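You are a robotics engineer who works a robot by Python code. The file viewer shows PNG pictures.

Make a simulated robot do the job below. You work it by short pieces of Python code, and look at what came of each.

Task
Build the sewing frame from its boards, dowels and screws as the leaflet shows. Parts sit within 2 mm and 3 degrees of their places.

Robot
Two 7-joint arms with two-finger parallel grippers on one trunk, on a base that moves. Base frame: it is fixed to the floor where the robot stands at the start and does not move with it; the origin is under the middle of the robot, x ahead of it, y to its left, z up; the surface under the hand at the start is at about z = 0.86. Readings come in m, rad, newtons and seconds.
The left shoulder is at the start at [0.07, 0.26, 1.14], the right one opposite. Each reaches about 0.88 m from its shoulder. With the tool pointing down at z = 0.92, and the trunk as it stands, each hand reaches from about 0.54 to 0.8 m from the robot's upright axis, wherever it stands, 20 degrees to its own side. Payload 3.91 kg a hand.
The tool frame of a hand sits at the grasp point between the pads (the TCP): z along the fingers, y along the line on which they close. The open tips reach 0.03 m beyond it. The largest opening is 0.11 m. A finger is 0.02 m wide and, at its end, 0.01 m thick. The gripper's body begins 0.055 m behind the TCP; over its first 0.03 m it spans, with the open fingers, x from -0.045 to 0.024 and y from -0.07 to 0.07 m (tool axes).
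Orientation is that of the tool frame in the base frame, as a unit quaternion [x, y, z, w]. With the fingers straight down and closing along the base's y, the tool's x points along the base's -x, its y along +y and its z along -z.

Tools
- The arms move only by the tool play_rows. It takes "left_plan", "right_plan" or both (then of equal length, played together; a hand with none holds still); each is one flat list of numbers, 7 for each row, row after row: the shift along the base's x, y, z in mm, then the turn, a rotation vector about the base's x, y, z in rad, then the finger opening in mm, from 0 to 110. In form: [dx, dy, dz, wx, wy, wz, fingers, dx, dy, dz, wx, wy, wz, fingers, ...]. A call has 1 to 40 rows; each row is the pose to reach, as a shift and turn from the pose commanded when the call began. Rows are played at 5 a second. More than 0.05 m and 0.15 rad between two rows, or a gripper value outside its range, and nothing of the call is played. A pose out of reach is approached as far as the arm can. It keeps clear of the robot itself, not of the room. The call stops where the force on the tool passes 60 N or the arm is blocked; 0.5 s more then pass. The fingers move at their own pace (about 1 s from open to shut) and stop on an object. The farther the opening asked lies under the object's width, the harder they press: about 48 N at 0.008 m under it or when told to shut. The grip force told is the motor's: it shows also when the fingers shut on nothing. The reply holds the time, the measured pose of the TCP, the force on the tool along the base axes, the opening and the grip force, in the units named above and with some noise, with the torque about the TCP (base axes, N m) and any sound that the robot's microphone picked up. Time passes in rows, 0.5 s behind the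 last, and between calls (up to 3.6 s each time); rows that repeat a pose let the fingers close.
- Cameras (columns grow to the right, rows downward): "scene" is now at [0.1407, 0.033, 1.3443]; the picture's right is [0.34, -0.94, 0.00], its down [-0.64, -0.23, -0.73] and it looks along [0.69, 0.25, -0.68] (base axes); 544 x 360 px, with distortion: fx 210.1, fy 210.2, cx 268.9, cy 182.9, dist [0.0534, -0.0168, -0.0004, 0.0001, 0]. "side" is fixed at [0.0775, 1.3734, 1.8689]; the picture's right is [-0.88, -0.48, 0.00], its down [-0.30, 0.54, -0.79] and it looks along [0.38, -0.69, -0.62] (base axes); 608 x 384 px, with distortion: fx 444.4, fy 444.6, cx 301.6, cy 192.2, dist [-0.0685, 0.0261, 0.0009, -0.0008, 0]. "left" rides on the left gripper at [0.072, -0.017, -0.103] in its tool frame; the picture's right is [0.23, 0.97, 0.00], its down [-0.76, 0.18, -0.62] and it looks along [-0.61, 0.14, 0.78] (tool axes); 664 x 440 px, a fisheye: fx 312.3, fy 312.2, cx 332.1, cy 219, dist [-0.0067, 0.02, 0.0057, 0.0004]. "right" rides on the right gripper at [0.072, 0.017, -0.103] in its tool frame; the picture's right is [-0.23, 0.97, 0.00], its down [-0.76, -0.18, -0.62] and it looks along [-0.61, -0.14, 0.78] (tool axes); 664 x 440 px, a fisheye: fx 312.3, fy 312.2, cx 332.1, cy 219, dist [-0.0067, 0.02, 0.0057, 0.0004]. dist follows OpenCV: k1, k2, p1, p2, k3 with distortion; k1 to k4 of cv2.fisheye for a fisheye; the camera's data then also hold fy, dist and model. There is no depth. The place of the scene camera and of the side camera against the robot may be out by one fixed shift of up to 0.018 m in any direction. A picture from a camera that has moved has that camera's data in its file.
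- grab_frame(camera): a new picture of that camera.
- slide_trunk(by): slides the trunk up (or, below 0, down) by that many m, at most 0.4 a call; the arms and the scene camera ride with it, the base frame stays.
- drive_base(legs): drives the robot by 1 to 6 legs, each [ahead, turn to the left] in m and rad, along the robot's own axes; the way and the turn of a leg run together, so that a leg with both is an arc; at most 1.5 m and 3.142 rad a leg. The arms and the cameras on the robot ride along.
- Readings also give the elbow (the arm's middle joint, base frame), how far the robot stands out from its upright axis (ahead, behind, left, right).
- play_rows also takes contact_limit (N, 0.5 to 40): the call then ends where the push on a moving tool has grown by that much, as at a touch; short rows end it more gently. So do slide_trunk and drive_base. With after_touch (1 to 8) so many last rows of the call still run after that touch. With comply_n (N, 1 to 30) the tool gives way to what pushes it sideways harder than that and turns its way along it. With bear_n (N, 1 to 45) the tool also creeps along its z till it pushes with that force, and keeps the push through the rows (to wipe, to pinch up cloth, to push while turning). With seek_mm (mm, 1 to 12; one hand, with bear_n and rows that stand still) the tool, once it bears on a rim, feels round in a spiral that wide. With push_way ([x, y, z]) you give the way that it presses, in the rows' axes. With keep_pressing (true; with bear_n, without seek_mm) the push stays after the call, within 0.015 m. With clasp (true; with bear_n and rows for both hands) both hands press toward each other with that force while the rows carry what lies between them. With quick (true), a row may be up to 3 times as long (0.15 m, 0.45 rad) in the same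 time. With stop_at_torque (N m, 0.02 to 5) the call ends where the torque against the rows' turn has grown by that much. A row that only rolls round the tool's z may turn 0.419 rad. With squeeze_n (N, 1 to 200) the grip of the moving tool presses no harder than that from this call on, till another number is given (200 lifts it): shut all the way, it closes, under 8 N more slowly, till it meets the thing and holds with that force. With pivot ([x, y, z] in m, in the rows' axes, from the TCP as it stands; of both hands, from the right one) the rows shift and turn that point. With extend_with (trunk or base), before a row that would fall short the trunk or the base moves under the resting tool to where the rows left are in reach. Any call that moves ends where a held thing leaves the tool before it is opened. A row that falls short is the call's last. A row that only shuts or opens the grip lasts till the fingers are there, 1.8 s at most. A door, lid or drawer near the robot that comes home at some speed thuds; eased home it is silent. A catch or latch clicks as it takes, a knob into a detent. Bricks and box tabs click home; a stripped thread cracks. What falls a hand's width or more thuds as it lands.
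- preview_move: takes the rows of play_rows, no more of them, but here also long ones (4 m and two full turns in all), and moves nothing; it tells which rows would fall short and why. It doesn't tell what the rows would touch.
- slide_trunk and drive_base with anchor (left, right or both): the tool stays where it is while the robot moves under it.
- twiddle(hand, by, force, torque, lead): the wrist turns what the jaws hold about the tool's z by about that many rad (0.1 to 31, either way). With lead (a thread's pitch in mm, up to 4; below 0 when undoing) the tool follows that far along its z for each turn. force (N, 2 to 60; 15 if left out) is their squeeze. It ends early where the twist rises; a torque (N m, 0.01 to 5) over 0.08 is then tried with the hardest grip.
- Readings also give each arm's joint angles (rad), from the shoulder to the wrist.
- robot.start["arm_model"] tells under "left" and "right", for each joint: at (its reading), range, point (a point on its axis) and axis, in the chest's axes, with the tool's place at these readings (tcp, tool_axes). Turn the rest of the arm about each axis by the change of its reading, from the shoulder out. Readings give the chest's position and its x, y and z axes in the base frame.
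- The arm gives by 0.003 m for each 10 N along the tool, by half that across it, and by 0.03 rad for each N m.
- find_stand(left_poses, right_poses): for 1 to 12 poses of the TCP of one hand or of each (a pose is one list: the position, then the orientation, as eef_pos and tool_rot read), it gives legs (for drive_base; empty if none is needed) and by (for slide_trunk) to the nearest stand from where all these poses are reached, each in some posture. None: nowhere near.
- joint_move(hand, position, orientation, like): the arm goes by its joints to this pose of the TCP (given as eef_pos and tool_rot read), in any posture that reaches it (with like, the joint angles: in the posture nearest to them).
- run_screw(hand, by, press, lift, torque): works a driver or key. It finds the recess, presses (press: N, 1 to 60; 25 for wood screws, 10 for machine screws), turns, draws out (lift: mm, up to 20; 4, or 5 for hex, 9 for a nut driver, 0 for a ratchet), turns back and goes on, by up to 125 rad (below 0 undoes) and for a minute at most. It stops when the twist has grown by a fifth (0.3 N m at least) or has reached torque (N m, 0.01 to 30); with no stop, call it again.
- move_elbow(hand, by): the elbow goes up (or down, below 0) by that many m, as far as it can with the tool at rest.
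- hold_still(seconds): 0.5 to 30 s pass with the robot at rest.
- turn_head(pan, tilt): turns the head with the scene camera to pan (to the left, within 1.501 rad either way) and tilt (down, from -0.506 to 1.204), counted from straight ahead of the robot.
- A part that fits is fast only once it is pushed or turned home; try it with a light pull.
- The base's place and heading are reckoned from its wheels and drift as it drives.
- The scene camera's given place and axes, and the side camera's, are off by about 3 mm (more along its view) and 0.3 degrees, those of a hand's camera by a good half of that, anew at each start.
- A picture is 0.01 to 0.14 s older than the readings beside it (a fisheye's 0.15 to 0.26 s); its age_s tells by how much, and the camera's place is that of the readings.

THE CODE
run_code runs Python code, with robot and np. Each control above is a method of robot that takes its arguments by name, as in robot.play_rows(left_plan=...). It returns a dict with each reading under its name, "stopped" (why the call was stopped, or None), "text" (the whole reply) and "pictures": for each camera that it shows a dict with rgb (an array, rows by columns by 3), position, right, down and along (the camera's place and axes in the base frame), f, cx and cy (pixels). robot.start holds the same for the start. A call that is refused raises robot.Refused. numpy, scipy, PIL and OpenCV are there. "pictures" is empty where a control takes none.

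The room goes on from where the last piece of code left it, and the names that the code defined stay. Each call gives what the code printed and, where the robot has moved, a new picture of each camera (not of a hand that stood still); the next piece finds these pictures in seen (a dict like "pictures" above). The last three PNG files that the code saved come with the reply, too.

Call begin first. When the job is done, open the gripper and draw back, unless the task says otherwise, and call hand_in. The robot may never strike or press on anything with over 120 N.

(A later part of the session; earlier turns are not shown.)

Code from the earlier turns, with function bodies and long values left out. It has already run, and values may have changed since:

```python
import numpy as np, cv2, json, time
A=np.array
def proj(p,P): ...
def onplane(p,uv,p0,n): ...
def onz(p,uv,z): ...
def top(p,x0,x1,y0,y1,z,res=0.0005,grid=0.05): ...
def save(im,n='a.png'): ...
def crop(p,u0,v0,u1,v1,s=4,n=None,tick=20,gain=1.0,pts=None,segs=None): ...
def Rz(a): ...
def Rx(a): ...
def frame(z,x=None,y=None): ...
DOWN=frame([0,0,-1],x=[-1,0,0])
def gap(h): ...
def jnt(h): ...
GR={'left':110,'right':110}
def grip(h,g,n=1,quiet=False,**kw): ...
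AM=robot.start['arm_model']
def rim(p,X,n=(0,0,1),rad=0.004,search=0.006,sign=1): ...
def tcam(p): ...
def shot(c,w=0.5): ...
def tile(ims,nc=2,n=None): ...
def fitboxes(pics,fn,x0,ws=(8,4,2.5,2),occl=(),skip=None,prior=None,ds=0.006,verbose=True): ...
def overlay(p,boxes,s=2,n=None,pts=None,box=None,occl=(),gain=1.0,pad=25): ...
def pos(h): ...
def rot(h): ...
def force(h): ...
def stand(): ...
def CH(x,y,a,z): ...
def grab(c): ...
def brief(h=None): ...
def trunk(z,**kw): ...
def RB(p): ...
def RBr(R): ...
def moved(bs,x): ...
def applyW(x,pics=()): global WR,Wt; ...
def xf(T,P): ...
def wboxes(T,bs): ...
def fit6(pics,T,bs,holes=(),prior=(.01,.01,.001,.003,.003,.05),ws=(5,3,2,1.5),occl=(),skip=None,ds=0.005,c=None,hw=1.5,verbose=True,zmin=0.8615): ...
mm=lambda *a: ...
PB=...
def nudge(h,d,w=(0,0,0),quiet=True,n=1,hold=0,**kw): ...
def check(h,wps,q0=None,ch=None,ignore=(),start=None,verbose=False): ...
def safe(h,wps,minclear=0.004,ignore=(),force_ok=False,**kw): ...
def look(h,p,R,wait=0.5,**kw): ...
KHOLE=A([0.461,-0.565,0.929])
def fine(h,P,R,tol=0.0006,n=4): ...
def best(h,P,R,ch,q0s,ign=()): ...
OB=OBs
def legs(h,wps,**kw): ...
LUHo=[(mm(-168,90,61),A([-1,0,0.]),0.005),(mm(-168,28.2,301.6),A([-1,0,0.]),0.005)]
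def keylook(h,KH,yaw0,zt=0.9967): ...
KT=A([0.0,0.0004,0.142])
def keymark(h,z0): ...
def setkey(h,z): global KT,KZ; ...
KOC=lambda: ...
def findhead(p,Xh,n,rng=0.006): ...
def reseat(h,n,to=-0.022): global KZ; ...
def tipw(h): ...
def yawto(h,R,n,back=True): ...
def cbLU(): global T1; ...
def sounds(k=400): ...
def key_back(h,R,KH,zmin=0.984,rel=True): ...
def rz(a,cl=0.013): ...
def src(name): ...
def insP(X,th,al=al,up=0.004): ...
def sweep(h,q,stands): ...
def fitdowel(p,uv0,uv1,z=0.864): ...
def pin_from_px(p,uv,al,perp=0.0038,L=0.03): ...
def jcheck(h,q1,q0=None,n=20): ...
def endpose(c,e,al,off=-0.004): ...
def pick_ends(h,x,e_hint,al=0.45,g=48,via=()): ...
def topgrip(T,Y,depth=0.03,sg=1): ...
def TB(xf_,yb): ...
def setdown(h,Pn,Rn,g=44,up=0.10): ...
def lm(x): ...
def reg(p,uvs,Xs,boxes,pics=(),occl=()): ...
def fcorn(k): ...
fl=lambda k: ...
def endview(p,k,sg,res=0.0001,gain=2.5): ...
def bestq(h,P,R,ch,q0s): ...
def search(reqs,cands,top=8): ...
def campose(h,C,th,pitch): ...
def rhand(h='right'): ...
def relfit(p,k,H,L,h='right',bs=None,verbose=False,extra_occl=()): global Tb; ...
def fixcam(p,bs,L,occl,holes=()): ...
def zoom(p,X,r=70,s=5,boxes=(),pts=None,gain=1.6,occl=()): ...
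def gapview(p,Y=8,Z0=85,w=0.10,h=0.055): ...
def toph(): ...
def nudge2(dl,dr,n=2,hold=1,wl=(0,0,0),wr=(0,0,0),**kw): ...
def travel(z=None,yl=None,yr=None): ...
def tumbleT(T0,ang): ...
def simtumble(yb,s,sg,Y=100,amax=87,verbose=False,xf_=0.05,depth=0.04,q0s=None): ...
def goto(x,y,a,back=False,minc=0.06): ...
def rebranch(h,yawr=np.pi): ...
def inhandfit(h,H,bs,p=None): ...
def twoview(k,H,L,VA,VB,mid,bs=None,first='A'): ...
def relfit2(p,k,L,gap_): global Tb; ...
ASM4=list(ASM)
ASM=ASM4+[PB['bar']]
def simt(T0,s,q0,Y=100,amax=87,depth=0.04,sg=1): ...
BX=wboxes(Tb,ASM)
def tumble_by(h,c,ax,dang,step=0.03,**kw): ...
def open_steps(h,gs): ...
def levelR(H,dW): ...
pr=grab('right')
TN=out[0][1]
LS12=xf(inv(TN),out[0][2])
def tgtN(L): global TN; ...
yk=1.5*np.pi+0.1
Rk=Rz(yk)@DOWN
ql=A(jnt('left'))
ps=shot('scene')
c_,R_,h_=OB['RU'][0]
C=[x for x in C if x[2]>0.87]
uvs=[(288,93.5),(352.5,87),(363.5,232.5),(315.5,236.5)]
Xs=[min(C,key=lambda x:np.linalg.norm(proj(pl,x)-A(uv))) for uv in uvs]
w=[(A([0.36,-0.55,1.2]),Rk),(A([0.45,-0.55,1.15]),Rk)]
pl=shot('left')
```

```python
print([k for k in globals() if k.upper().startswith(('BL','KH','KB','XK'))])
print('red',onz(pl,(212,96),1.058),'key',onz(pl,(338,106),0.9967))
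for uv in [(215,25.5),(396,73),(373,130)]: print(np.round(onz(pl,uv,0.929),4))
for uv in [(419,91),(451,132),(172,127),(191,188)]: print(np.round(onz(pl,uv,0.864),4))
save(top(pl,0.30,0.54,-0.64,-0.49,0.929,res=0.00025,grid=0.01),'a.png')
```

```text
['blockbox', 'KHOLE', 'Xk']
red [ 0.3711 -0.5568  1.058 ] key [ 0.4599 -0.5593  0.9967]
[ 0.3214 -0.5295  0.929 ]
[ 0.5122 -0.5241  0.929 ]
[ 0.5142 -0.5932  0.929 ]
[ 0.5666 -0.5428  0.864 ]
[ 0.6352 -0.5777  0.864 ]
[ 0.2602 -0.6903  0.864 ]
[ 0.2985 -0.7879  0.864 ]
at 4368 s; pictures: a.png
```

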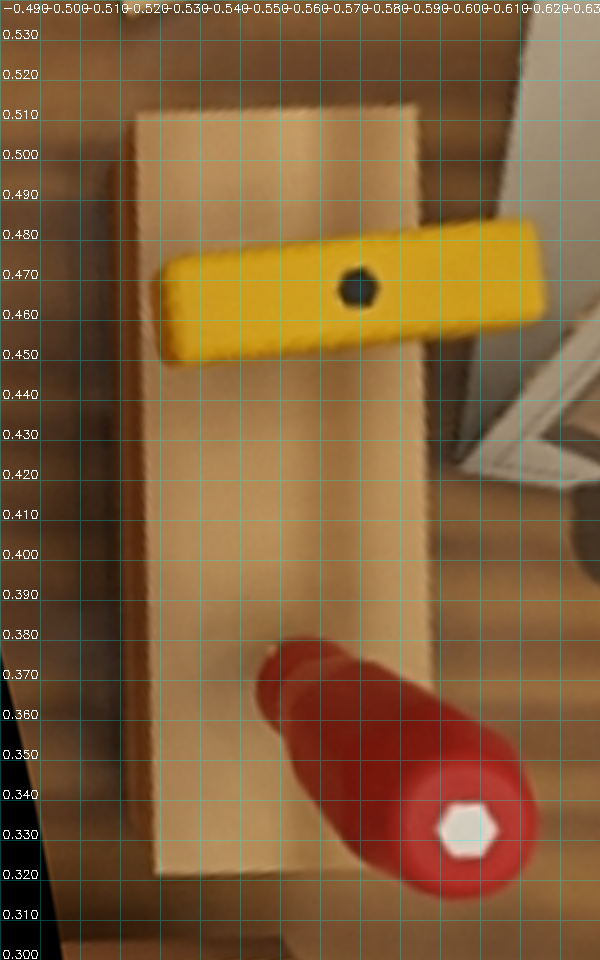

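```python
applyW([-0.0005,0.0045,0],[pl])
h='left'
p,Xk,ya,im=keylook('left',KHOLE,yk); save(im,'a.png'); print(Xk,ya)
R0=Rz(ya)@DOWN; u=R0[:,0]; lean=((A([KHOLE[0],KHOLE[1],0.866])-Xk)@u)/0.131; print(lean)
```

```text
n [58] med 0.67 in 0.51
key top [-0.2  1.2 67.7] dia 7.9 yaw 0.014
[ 0.4608 -0.5638  0.9967] 4.826848358834124
-0.009588927386795834
at 4370 s; pictures: scene, left, side, a.png
```

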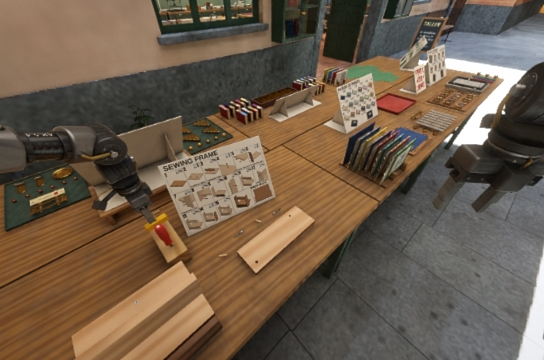

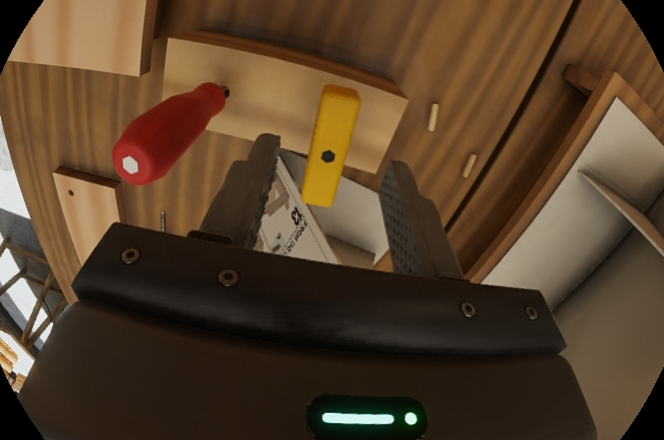

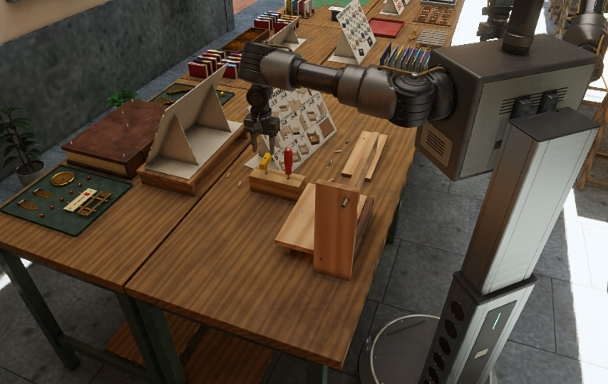

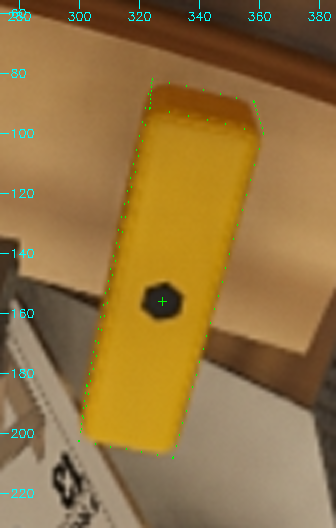

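```python
def key_pick2(h,Xk,ya,KH,deep=0.014):
    R0=Rz(ya)@DOWN; u=R0[:,0]; v=R0[:,1]
    lean=((A([KH[0],KH[1],0.866])-Xk)@u)/0.131*0.7
    R=frame(A([0,0,-1.])+u*lean,x=u)
    P=Xk+R[:,2]*deep+v*((KH-Xk)@v)*0.5
    GR[h]=38
    fine(h,P-R[:,2]*0.052,R,tol=0.0008,n=4); r=safe(h,[(P,R)],step=0.005,contact_limit=2.5,quiet=True,ignore=('key','red'))
    if r['stopped']: brief(h); raise Exception('touched')
    fine(h,P,R,tol=0.0008,n=2)
    grip(h,0,2,quiet=True,squeeze_n=200); OB.pop('key',None); print('gap',gap(h),np.round(force(h),1))
    r=nudge(h,-R[:,2]*0.09,n=12,contact_limit=6); print(r['stopped'])
    p=shot(h); tp=tcam(p); m=rim(tp,A([0,0,-deep]),(0,0,-1),rad=0.0039,search=0.004); print('mark',np.round(m[1]*1000,1),round(m[2]*1000,1))
    return p,m
KEYBOX=OB['key']
p,m=key_pick2('left',Xk,ya,KHOLE)
z=keymark('left',-0.014); setkey('left',z); print(KT)
save(crop(p,240,90,440,290,4,pts=[m[0]]),'a.png')
```

```text
gap 0.0212 [ 0.  -0.2  0.1]
None
mark [  0.8  -0.3 -14. ] 8.0
mark [331.3 221.5] -> z -13.0 y -0.1 gap 0.0212
[0.     0.0003 0.1173]
at 4383 s; pictures: scene, left, side, a.png
```

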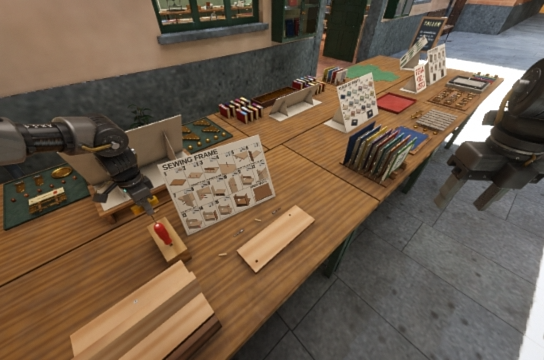

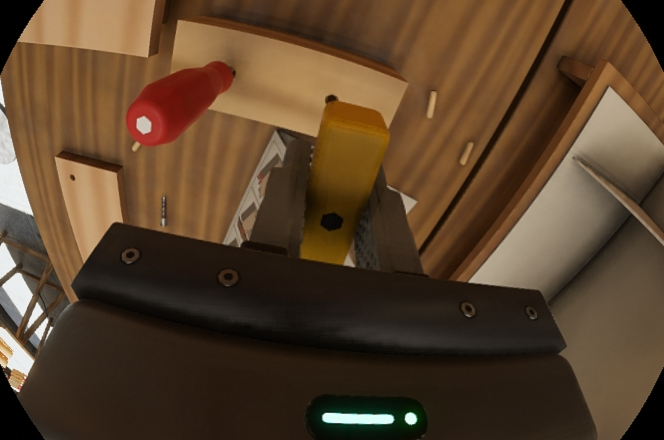

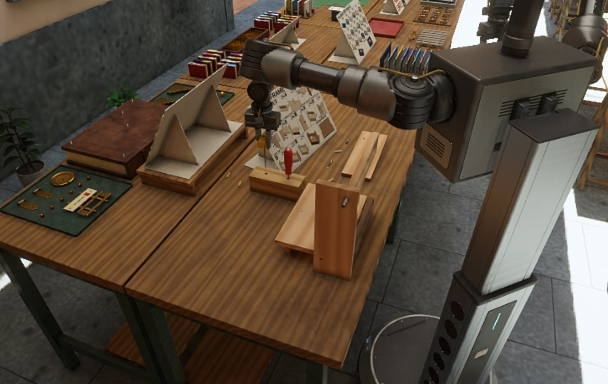

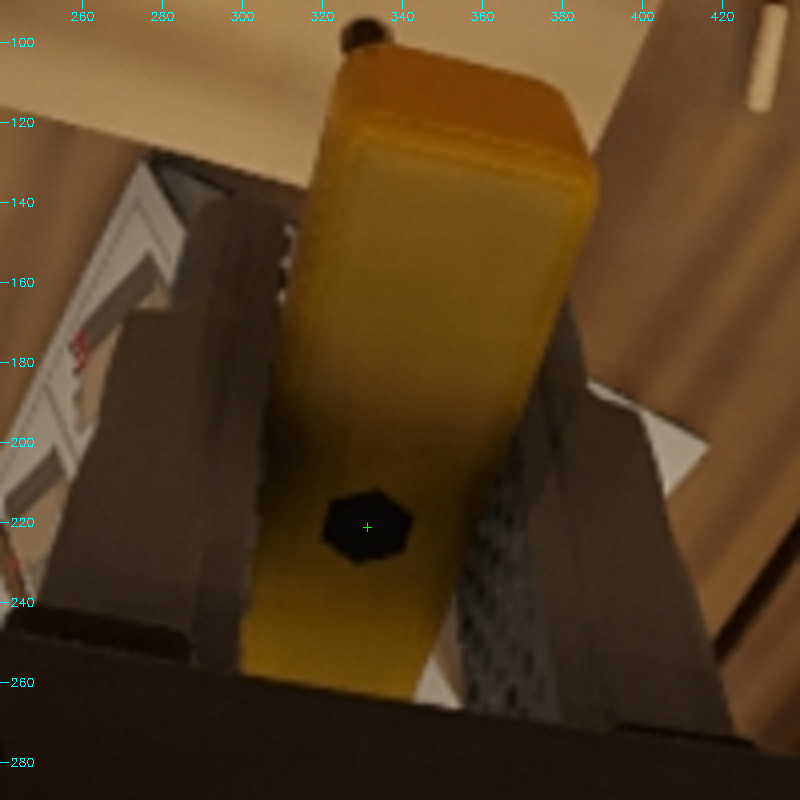

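```python
XS=xf(TN,LS12); nS=-TN[1][:,0]
def keyR(n,xdir=(0,0,1)): return frame(-A(n,float),x=xdir)
Rkey=keyR(nS); Pk=XS+nS*0.034-Rkey@KT
Rh=frame([0,0,-1],x=TN[1][:,0]); Ph=xf(TN,mm(-130,28.8,276))
print(AM['left']['range'])
for s in [(-0.45,-0.25,0,1.35),(-0.45,-0.15,0,1.35),(-0.45,-0.05,0,1.35),(-0.45,-0.15,-0.3,1.35),(-0.4,0.0,-0.3,1.35),(-0.4,0.1,-0.6,1.35),(-0.45,-0.15,-0.3,1.28),(-0.45,-0.15,0,1.28)]:
    ch=CH(*s); print(s)
    print('  L',best('left',Pk,Rkey,ch,[A(jnt('left')),A([1.2,0.8,-1.8,1.2,0,1.0,0])],('screw',)),'|',best('left',Pk-nS*0.035,Rkey,ch,[A(jnt('left')),A([1.2,0.8,-1.8,1.2,0,1.0,0])],('screw','LU')))
    print('  R',best('right',Ph,Rh,ch,[A(jnt('right'))],('LU','bar','screw')),'|',best('right',Ph+A([0,0,0.11]),Rh,ch,[A(jnt('right'))],('LU','bar','screw')))
```

```text
[[-1.15192, 2.96706], [-0.40143, 2.56563], [-2.56563, 2.56563], [0.03491, 2.51327], [-1.46608, 1.46608], [-2.00713, 2.00713], [-3.00197, 3.00197]]
(-0.45, -0.25, 0, 1.35)
  L [ 1.48  0.87 -2.12  1.74  0.47  0.69 -1.78] e0.000 m0.44 elb 1.31 cl 0.033 held LU | [ 1.47  0.8  -2.11  1.76  0.46  0.61 -1.79] e0.000 m0.46 elb 1.31 cl 0.016 held bar
  R [ 1.92  0.06 -1.97  1.58 -1.18  0.35  1.49] e0.000 m0.28 elb 1.47 cl 0.260 body base | [ 2.12  0.05 -1.92  1.53 -1.28  0.57  1.43] e0.000 m0.19 elb 1.54 cl 0.370 body base
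(-0.45, -0.15, 0, 1.35)
  L [ 1.45  0.67 -2.07  1.77  0.45  0.47 -1.8 ] e0.000 m0.49 elb 1.30 cl 0.033 held LU | [ 1.44  0.59 -2.06  1.75  0.44  0.4  -1.8 ] e0.000 m0.51 elb 1.29 cl 0.016 held bar
  R [ 1.95  0.3  -2.02  1.75 -1.18  0.3   1.4 ] e0.000 m0.29 elb 1.48 cl 0.260 body base | [ 2.15  0.29 -1.97  1.7  -1.29  0.52  1.34] e0.000 m0.18 elb 1.54 cl 0.370 body base
(-0.45, -0.05, 0, 1.35)
  L [ 1.42  0.45 -2.03  1.7   0.44  0.3  -1.78] e0.000 m0.54 elb 1.28 cl 0.033 held LU | [ 1.41  0.37 -2.01  1.66  0.43  0.26 -1.77] e0.000 m0.55 elb 1.28 cl 0.016 held bar
  R [ 1.99  0.52 -2.09  1.82 -1.19  0.28  1.23] e0.000 m0.28 elb 1.48 cl 0.260 body base | [ 2.19  0.5  -2.05  1.77 -1.32  0.5   1.17] e0.000 m0.15 elb 1.54 cl 0.370 body base
(-0.45, -0.15, -0.3, 1.35)
  L [ 1.41  1.12 -2.09  2.04  0.44  0.39 -1.95] e0.000 m0.47 elb 1.31 cl 0.033 held LU | [ 1.4   1.03 -2.08  2.03  0.45  0.31 -1.94] e0.000 m0.48 elb 1.30 cl 0.016 held bar
  R [ 1.91 -0.13 -2.01  1.33 -1.18  0.44  1.14] e0.000 m0.27 elb 1.46 cl 0.260 body base | [ 2.12 -0.14 -1.98  1.26 -1.27  0.66  1.06] e0.000 m0.19 elb 1.53 cl 0.370 body base
(-0.4, 0.0, -0.3, 1.35)
  L [ 1.33  0.76 -2.01  2.1   0.47 -0.04 -2.02] e0.000 m0.41 elb 1.27 cl 0.033 held LU | [ 1.33  0.66 -1.99  2.05  0.47 -0.09 -2.  ] e0.000 m0.46 elb 1.26 cl 0.016 held bar
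  R [ 1.95  0.27 -2.04  1.68 -1.17  0.33  1.06] e0.000 m0.30 elb 1.48 cl 0.260 body base | [ 2.15  0.26 -2.    1.62 -1.28  0.54  1.  ] e0.000 m0.19 elb 1.54 cl 0.370 body base
(-0.4, 0.1, -0.6, 1.35)
  L [ 1.25  0.86 -1.99  2.19  0.61 -0.26 -2.14] e0.000 m0.32 elb 1.25 cl 0.033 held LU | [ 1.27  0.77 -1.98  2.12  0.61 -0.3  -2.09] e0.000 m0.39 elb 1.25 cl 0.016 held bar
  R [ 1.89 -0.05 -2.13  1.12 -1.18  0.53  0.56] e0.000 m0.28 elb 1.45 cl 0.260 body base | [ 2.08 -0.1  -2.16  1.03 -1.3   0.75  0.45] e0.000 m0.17 elb 1.52 cl 0.370 body base
(-0.45, -0.15, -0.3, 1.28)
  L [ 1.56  1.19 -2.03  2.13  0.31  0.34 -1.83] e0.000 m0.38 elb 1.26 cl 0.033 held LU | [ 1.55  1.1  -2.01  2.13  0.33  0.25 -1.83] e0.000 m0.39 elb 1.26 cl 0.016 held bar
  R [ 2.04 -0.13 -1.98  1.3  -1.23  0.57  1.11] e0.000 m0.23 elb 1.44 cl 0.260 body base | [ 2.24 -0.19 -2.02  1.13 -1.35  0.84  0.93] e0.000 m0.11 elb 1.50 cl 0.370 body base
(-0.45, -0.15, 0, 1.28)
  L [ 1.56  0.72 -2.    1.86  0.36  0.42 -1.71] e0.000 m0.56 elb 1.26 cl 0.033 held LU | [ 1.55  0.64 -1.99  1.85  0.36  0.35 -1.71] e0.000 m0.58 elb 1.26 cl 0.016 held bar
  R [ 2.08  0.3  -1.98  1.73 -1.24  0.44  1.38] e0.000 m0.22 elb 1.45 cl 0.260 body base | [ 2.27  0.26 -1.96  1.59 -1.38  0.67  1.24] e0.000 m0.09 elb 1.51 cl 0.370 body base
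at 4383 s; pictures: none, as the robot has not moved
```

```python
w=[(A([0.44,-0.53,1.22]),Rk),(A([0.33,-0.6,1.30]),RBr(Rz(np.pi+0.6)@DOWN)),(RB([0.47,0.3,1.32]),RBr(Rz(np.pi)@DOWN))]
print(check('left',w)); legs('left',w); brief('left')
trunk(1.48)
goto(-0.45,-0.25,0,back=True)
pl=shot('left'); pr=grab('right'); BX=wboxes(TN,ASM)
tile([overlay(pl,BX,2),overlay(pr,BX,2)],2,'a.png')
```

```text
{'clear': 0.046, 'part': 'held', 'what': 'block', 'err': 0.0, 'elbow': 1.445, 'q': array([ 2.33,  0.69, -2.08,  2.  , -1.35,  0.51, -0.36]), 'tight': [(5, 0.06)]}
left p [ 0.2827 -0.6097  1.319 ] z [-0.002  0.001 -1.   ] x [ 0.693 -0.721 -0.002] gap 0.0212 47.8 F [ 1.   1.4 -1.3] T [ 0.02 -0.01 -0.01] j [ 2.37  0.67 -2.17  2.   -1.27  0.52 -0.35]
stand [-0.259  -0.4796 -0.8083  1.4297] None
  >> right hand out of reach, approached as far as the arm can: row 1
[[0.0, -0.07], [-0.3, 0.0], [0.0, 0.88]] ((0.032, 'held', 'LU', array([-0.45, -0.25, -0.58,  1.43])), (0.21, 'body', 'bar', array([-0.45, -0.25,  0.  ,  1.43])))
Traceback (most recent call last):
  File "code366", line 4, in <module>
    goto(-0.45,-0.25,0,back=True)
    ~~~~^^^^^^^^^^^^^^^^^^^^^^^^^
  File "code308", line 7, in goto
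    assert min(sw[0][0],sw[1][0])>minc
           ^^^^^^^^^^^^^^^^^^^^^^^^^^^
AssertionError
at 4391 s; pictures: scene, right, left, side
```

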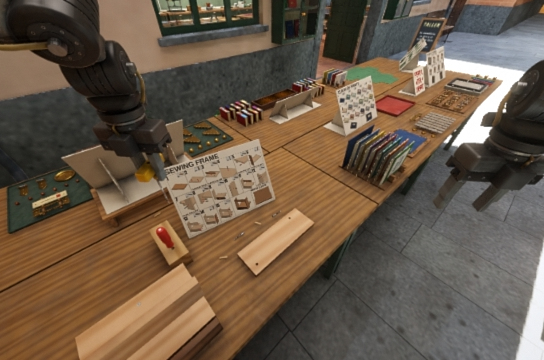

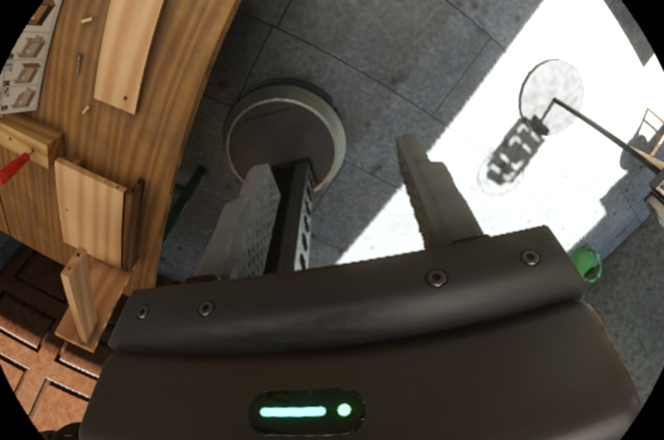

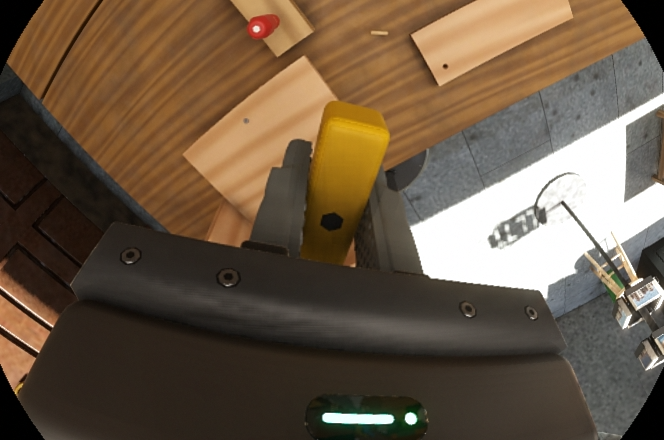

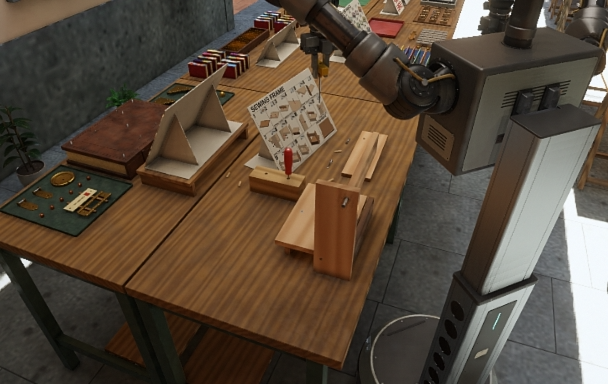

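```python
w=[(RB([0.5,0.25,1.36]),RBr(Rx(-0.7)@Rz(np.pi)@DOWN)),(RB([0.52,0.2,1.36]),RBr(Rx(-1.4)@Rz(np.pi)@DOWN))]
print(check('left',w)); legs('left',w); brief('left')
goto(-0.45,-0.25,0,back=True)
pl=shot('left'); pr=grab('right'); BX=wboxes(TN,ASM)
tile([overlay(pl,BX,2),overlay(pr,BX,2)],2,'a.png')
```

```text
{'clear': 0.159, 'part': 'upper', 'what': 'LU', 'err': 0.0, 'elbow': 1.44, 'q': array([ 1.65,  1.06, -1.76,  1.83, -0.11,  0.79, -0.17]), 'tight': []}
left p [ 0.2446 -0.7184  1.3597] z [-0.71  -0.684 -0.168] x [ 0.694 -0.72   0.002] gap 0.0212 47.9 F [ 0.4  0.3 -1.2] T [-0.   -0.02 -0.04] j [ 1.63  1.07 -1.73  1.83 -0.13  0.78 -0.18]
[[0.0, -0.07], [-0.3, 0.0], [0.0, 0.88]] ((0.11, 'body', 'LU', array([-0.45, -0.25, -0.49,  1.43])), (0.21, 'body', 'bar', array([-0.45, -0.25,  0.  ,  1.43])))
stand [-0.4498 -0.2516  0.0064  1.43  ] None
at 4400 s; pictures: scene, right, left, side, a.png
```

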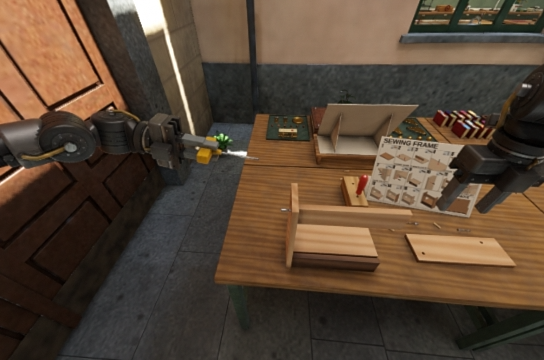

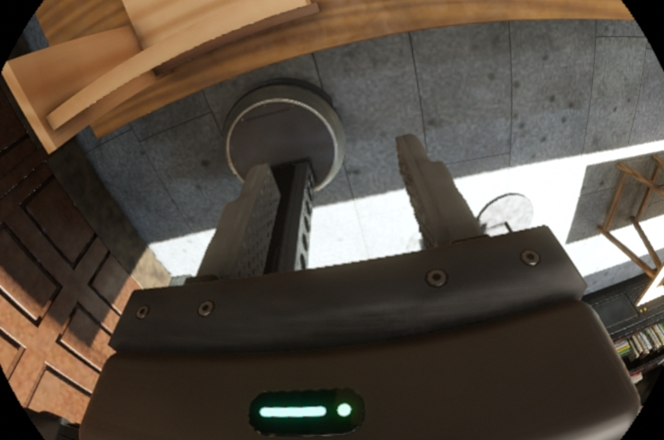

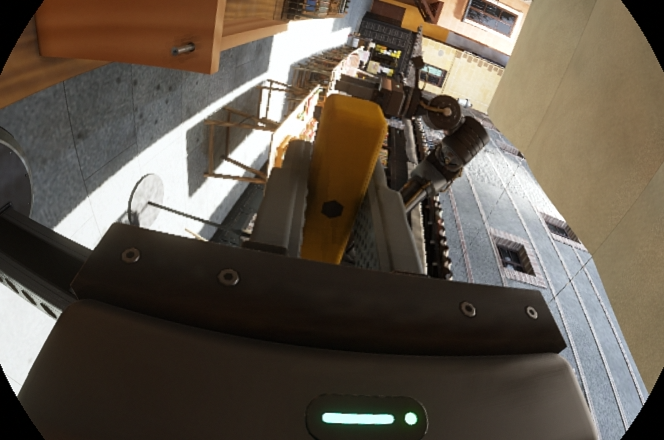

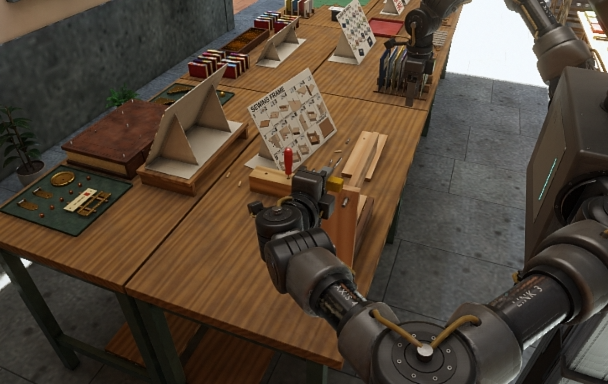

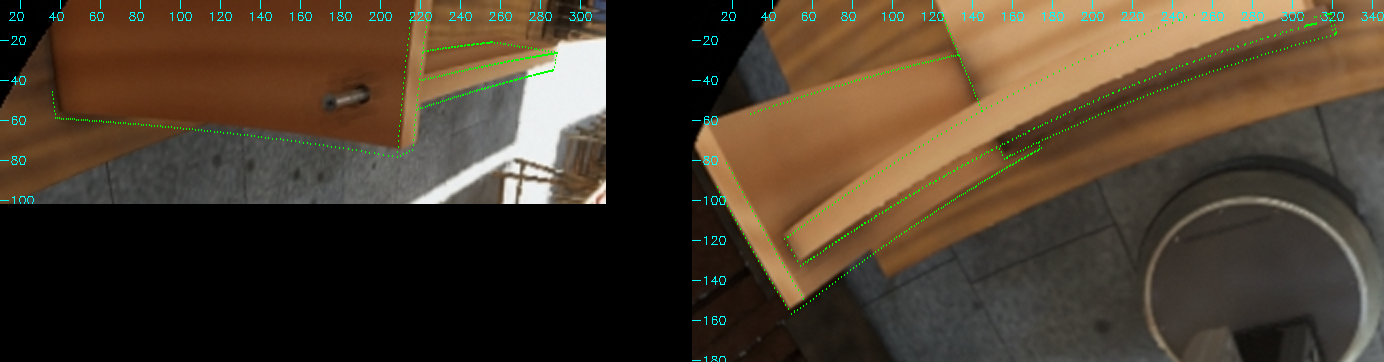

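```python
tp=tcam(pl); m=rim(tp,A([0,0.0002,-0.007]),(0,0,-1),rad=0.0039,search=0.006); print(m, onplane(tp,m[0],[0,0,0],[1,0,0]))
tile([crop(p,260,80,420,280,4,gain=1.5),crop(pl,260,80,420,280,4,gain=1.5)],2,'a.png')
x=fitboxes([pl,pr],lambda x:moved(BX,x),[0,0,0],ws=(7,5,3,2),prior=[.02,.02,.02]); print(x); applyW(x,[pl,pr]); print(stand())
tile([overlay(pl,BX,2),overlay(pr,BX,2)],2,'b.png')
```

```text
(array([331.785 , 208.9628]), array([ 0.0012, -0.0002, -0.007 ]), np.float64(0.0080769411642762), 0.1696398067833932) [ 0.      0.0001 -0.0054]
n [212, 358] med 0.47 in 0.71
[ 0.0013 -0.0021  0.0084]
[-0.454  -0.2452 -0.0028  1.4297]
at 4400 s; pictures: a.png, b.png
```

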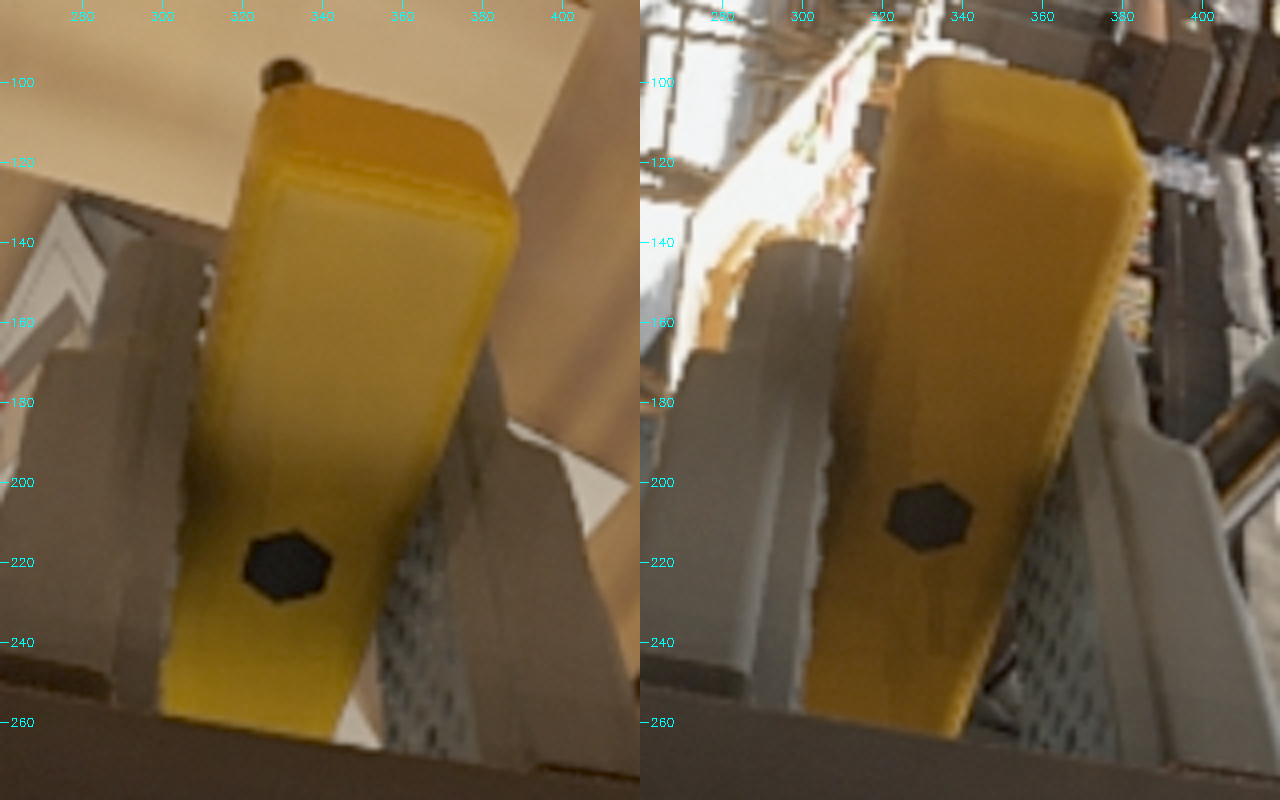

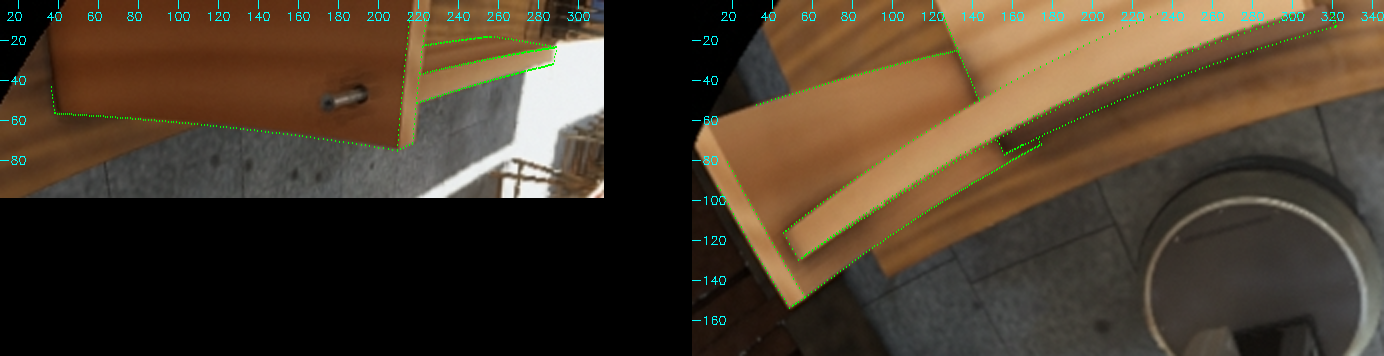

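```python
setkey('left',-0.0054)
Rd=Rz(np.pi)@DOWN
w=[(A([0.1,-0.02,1.28]),Rx(-0.7)@Rd),(A([0.12,-0.06,1.15]),Rd),(A([0.14,-0.08,0.86+KT[2]+0.012]),Rd)]
print(check('left',w)); legs('left',w); brief('left')
z=keymark('left',-0.005); setkey('left',z)
r=nudge('left',[0,0,-0.02],n=14,contact_limit=2.5); print(bool(r['stopped']),tipw('left'))
```

```text
{'clear': 0.012, 'part': 'held', 'what': 'table', 'err': 0.0, 'elbow': 1.406, 'q': array([ 1.56,  0.14, -2.33,  1.22, -0.84,  0.24, -0.4 ]), 'tight': []}
left p [ 0.14   -0.0798  0.999 ] z [-0.002  0.002 -1.   ] x [ 1.     0.003 -0.002] gap 0.0212 48.0 F [-0.2 -1.3 -0.2] T [ 0.02 -0.    0.01] j [ 1.52  0.17 -2.21  1.19 -0.94  0.18 -0.48]
mark [331.9 208.8] -> z -5.3 y 0.1 gap 0.0212
True [ 0.1407 -0.0806  0.8591]
at 4410 s; pictures: scene, left, side
```

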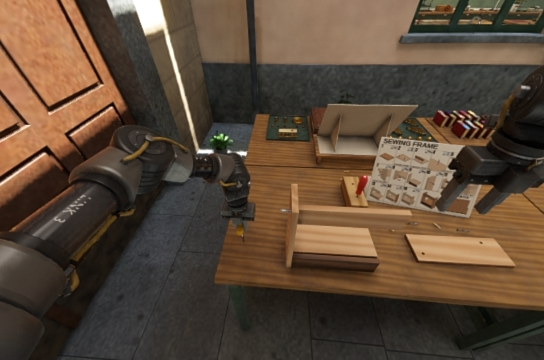

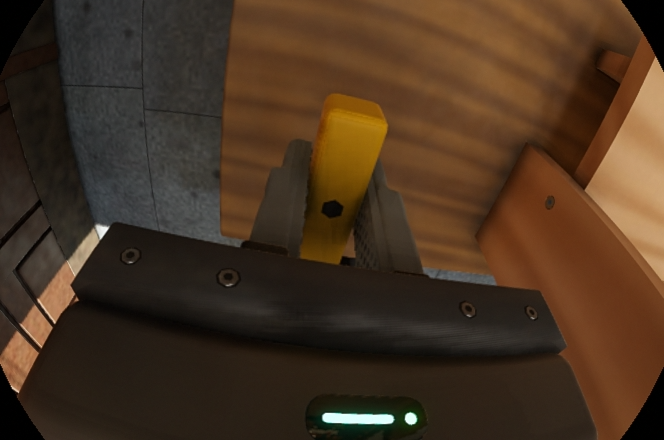

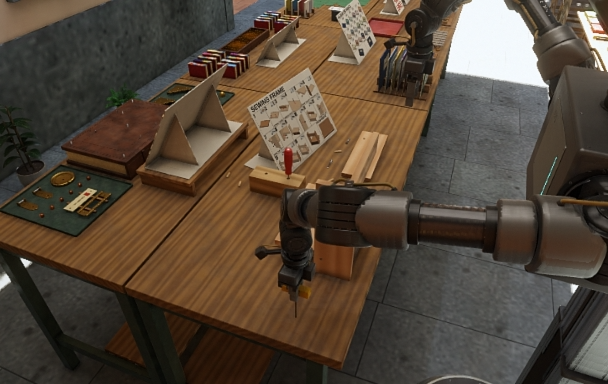

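```python
h='left'
p=reseat('left',A([0,0,1.]),to=-0.021); brief('left'); print(KT)
nudge('left',[0,0,0.06],n=6)
z=keymark('left',KZ); setkey('left',z)
save(crop(shot('left'),240,90,440,290,4,gain=1.4),'a.png')
```

```text
reseat False [-0.2 -0.3  9.9]
mark [331.9 235. ] [  0.    0.1 -20.4]
left p [ 0.1399 -0.0786  0.9681] z [ 0.006  0.002 -1.   ] x [ 1.    -0.001  0.006] gap 0.0207 43.2 F [-0.1 -0.6  3.1] T [-0.05 -0.02 -0.01] j [ 1.46  0.15 -2.23  1.11 -0.91  0.17 -0.51]
[0.     0.0003 0.1099]
mark [331.9 234.9] -> z -20.4 y 0.1 gap 0.0207
at 4420 s; pictures: scene, left, side, a.png
```

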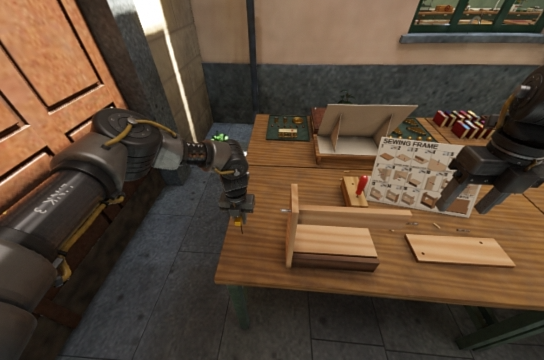

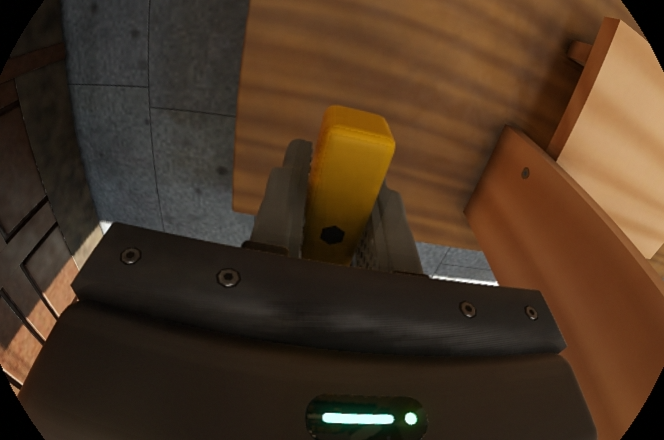

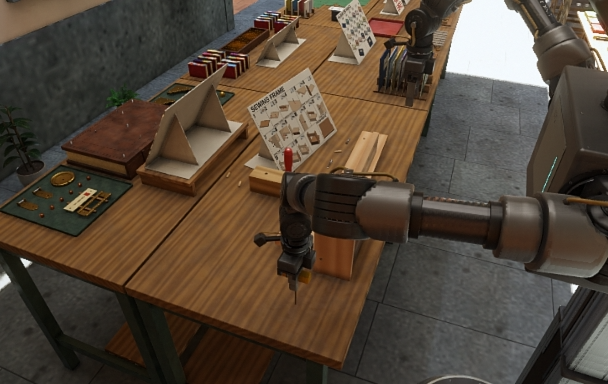

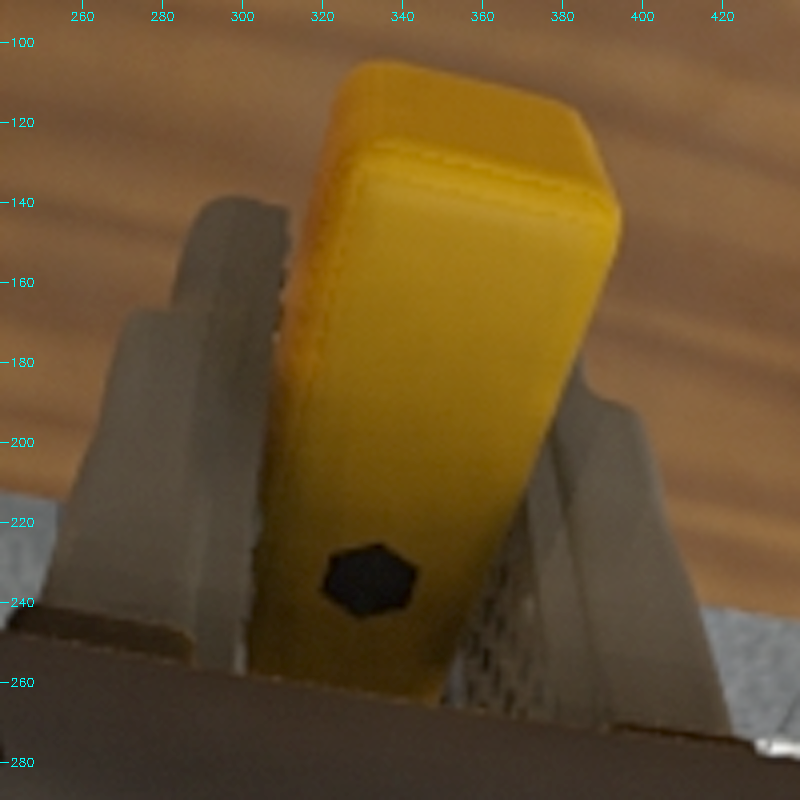

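```python
XS=xf(TN,LS12); nS=-TN[1][:,0]
RkA=keyR(nS,TN[1][:,1]); RkB=keyR(nS,(0,0,1))
PkA=XS+nS*0.029-RkA@KT
w=[(A([0.12,-0.03,1.15]),Rd),(A([0.09,-0.02,1.22]),Rx(-0.8)@Rd),(PkA+nS*0.06+A([0,0,0.08]),RkA)]
print(check('left',w)); legs('left',w); 
safe('right',[(A([0.03,-0.55,1.34]),rot('right'))],quiet=True)
trunk(1.35); brief()
z=keymark('left',KZ); setkey('left',z)
pl=look('left',PkA+nS*0.012-RkA[:,0]*0.045,RkA,ignore=('screw',))
TN=fit6([pl],TN,ASM4,LUHo[:1],c=XS,prior=(.004,.004,.001,.003,.003,.02),occl=wboxes(TN,[PB['bar']])+[(pos('left')+rot('left')@A([0,0,KZ+0.012]),rot('left'),A([0.04,0.013,0.014]))])
XS=xf(TN,LS12); nS=-TN[1][:,0]
X2,sc=findhead(pl,XS+nS*0.029,nS); print(np.round((X2-XS-nS*0.029)*1000,1),sc)
tile([overlay(pl,wboxes(TN,ASM),2,box=(100,0,500,300)),zoom(pl,X2,r=30,s=10,pts=[X2,XS])],2,'a.png')
```

```text
{'clear': 0.078, 'part': 'held', 'what': 'table', 'err': 0.0, 'elbow': 1.341, 'q': array([ 1.17,  0.99, -1.57,  1.71,  0.02,  0.82, -0.39]), 'tight': []}
stand [-0.4536 -0.2451 -0.0028  1.3508] None
left p [ 0.0686 -0.0561  1.1612] z [ 0.029 -1.    -0.006] x [1.    0.029 0.002] gap 0.0207 43.8 F [-0.7 -0.3 -0.6] T [-0.02 -0.03  0.03] j [ 1.18  1.   -1.58  1.71  0.02  0.82 -0.39]
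right p [ 0.0296 -0.5492  1.2597] z [-0.002 -0.004 -1.   ] x [ 1.    -0.007 -0.002] gap 0.0603 0.0 F [-0.8  0.4  0. ] T [-0.01  0.02  0.02] j [ 2.34  0.65 -2.17  1.93 -1.29  0.52 -0.4 ]
mark [332.  230.2] -> z -17.9 y 0.2 gap 0.0207
fit n [77] med 0.10 in 0.99 d [-0.1 -0.2 -0.1] [0.   0.01 0.04]
[ 0.4  0.  -1.2] 1.8592664
at 4431 s; pictures: scene, right, left, side, a.png
```

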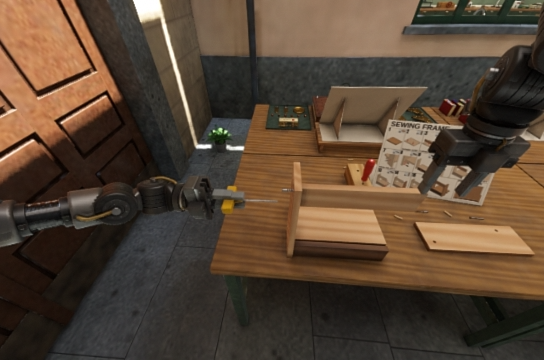

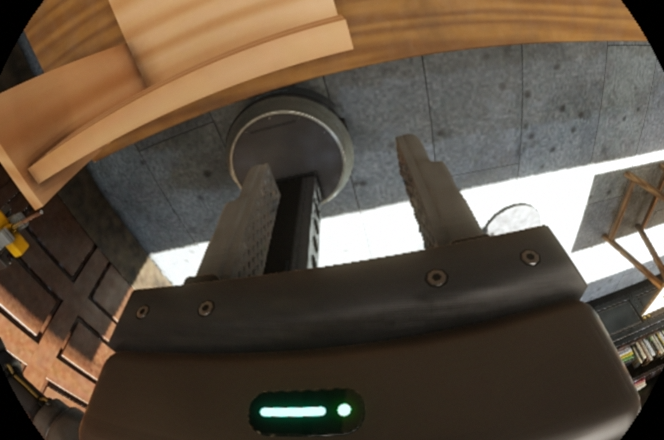

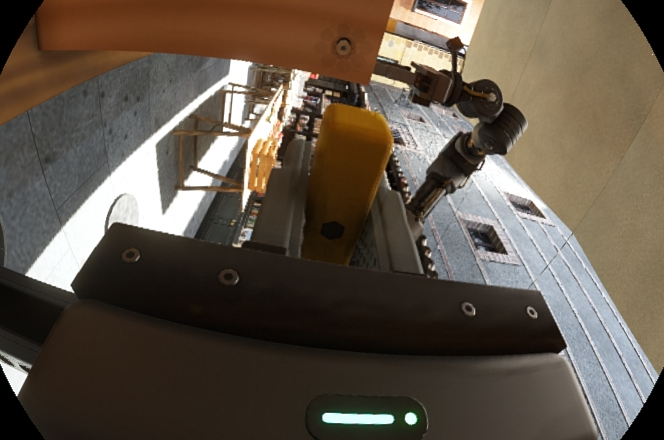

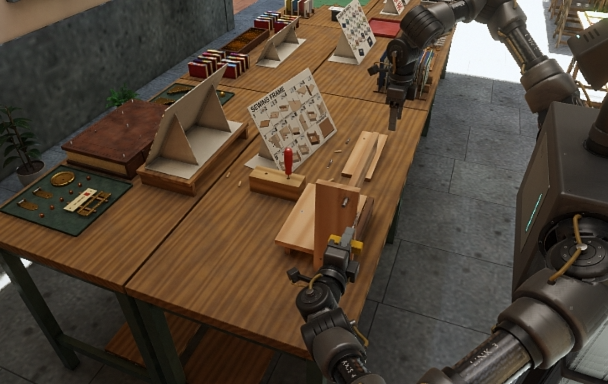

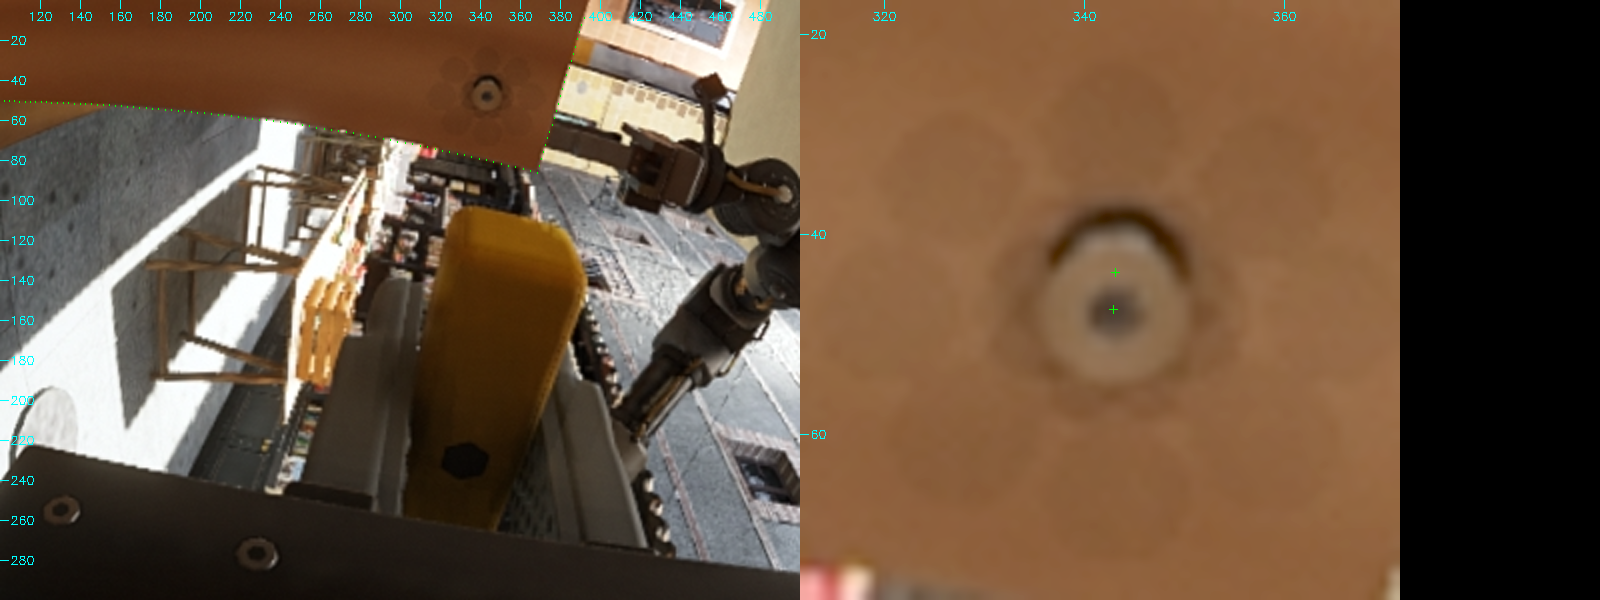

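```python
KOFF=A([0,0,0.])
XH=X2.copy()
def keyat(X,R,n,gapm): 
    P=X+n*gapm-R@(KT+KOFF); safe('left',[(P+n*0.004,R)],quiet=True,step=0.02,ignore=('screw',)); fine('left',P,R,n=3)
keyat(XH,RkA,nS,0.008)
GR['right']=0
Rl=frame([0,0,-1],x=TN[1][:,1]); Pl=A([XH[0]-0.045,XH[1]-0.03,1.245])
w=[(A([0.04,-0.45,1.28]),Rl),(Pl+A([0,0,0.02]),Rl),(Pl,Rl)]
print(check('right',w)); safe('right',w)
pr=shot('right'); tip=tipw('left')
save(top(pr,XH[0]-0.025,XH[0]+0.025,XH[1]-0.03,XH[1]+0.06,XH[2],res=0.0001,grid=0.005),'a.png'); print(XH,tip,pr['position'])
```

```text
{'clear': 0.109, 'part': 'body', 'what': 'LU', 'err': 0.0, 'elbow': 1.558, 'q': array([ 2.18,  0.01, -1.92,  1.66, -1.17,  0.57,  0.06]), 'tight': []}
right p [ 0.0299 -0.2568  1.2455] z [-0.006  0.004 -1.   ] x [ 1.     0.031 -0.006] gap 0.0 32.4 F [-1.6 -0.4  0.3] T [0.   0.02 0.  ] j [ 2.17  0.01 -1.9   1.66 -1.19  0.58  0.05]
[ 0.0745 -0.2258  1.1603] [ 0.0742 -0.2186  1.1601] [ 0.102  -0.2715  1.3483]
at 4438 s; pictures: scene, right, left, side, a.png
```

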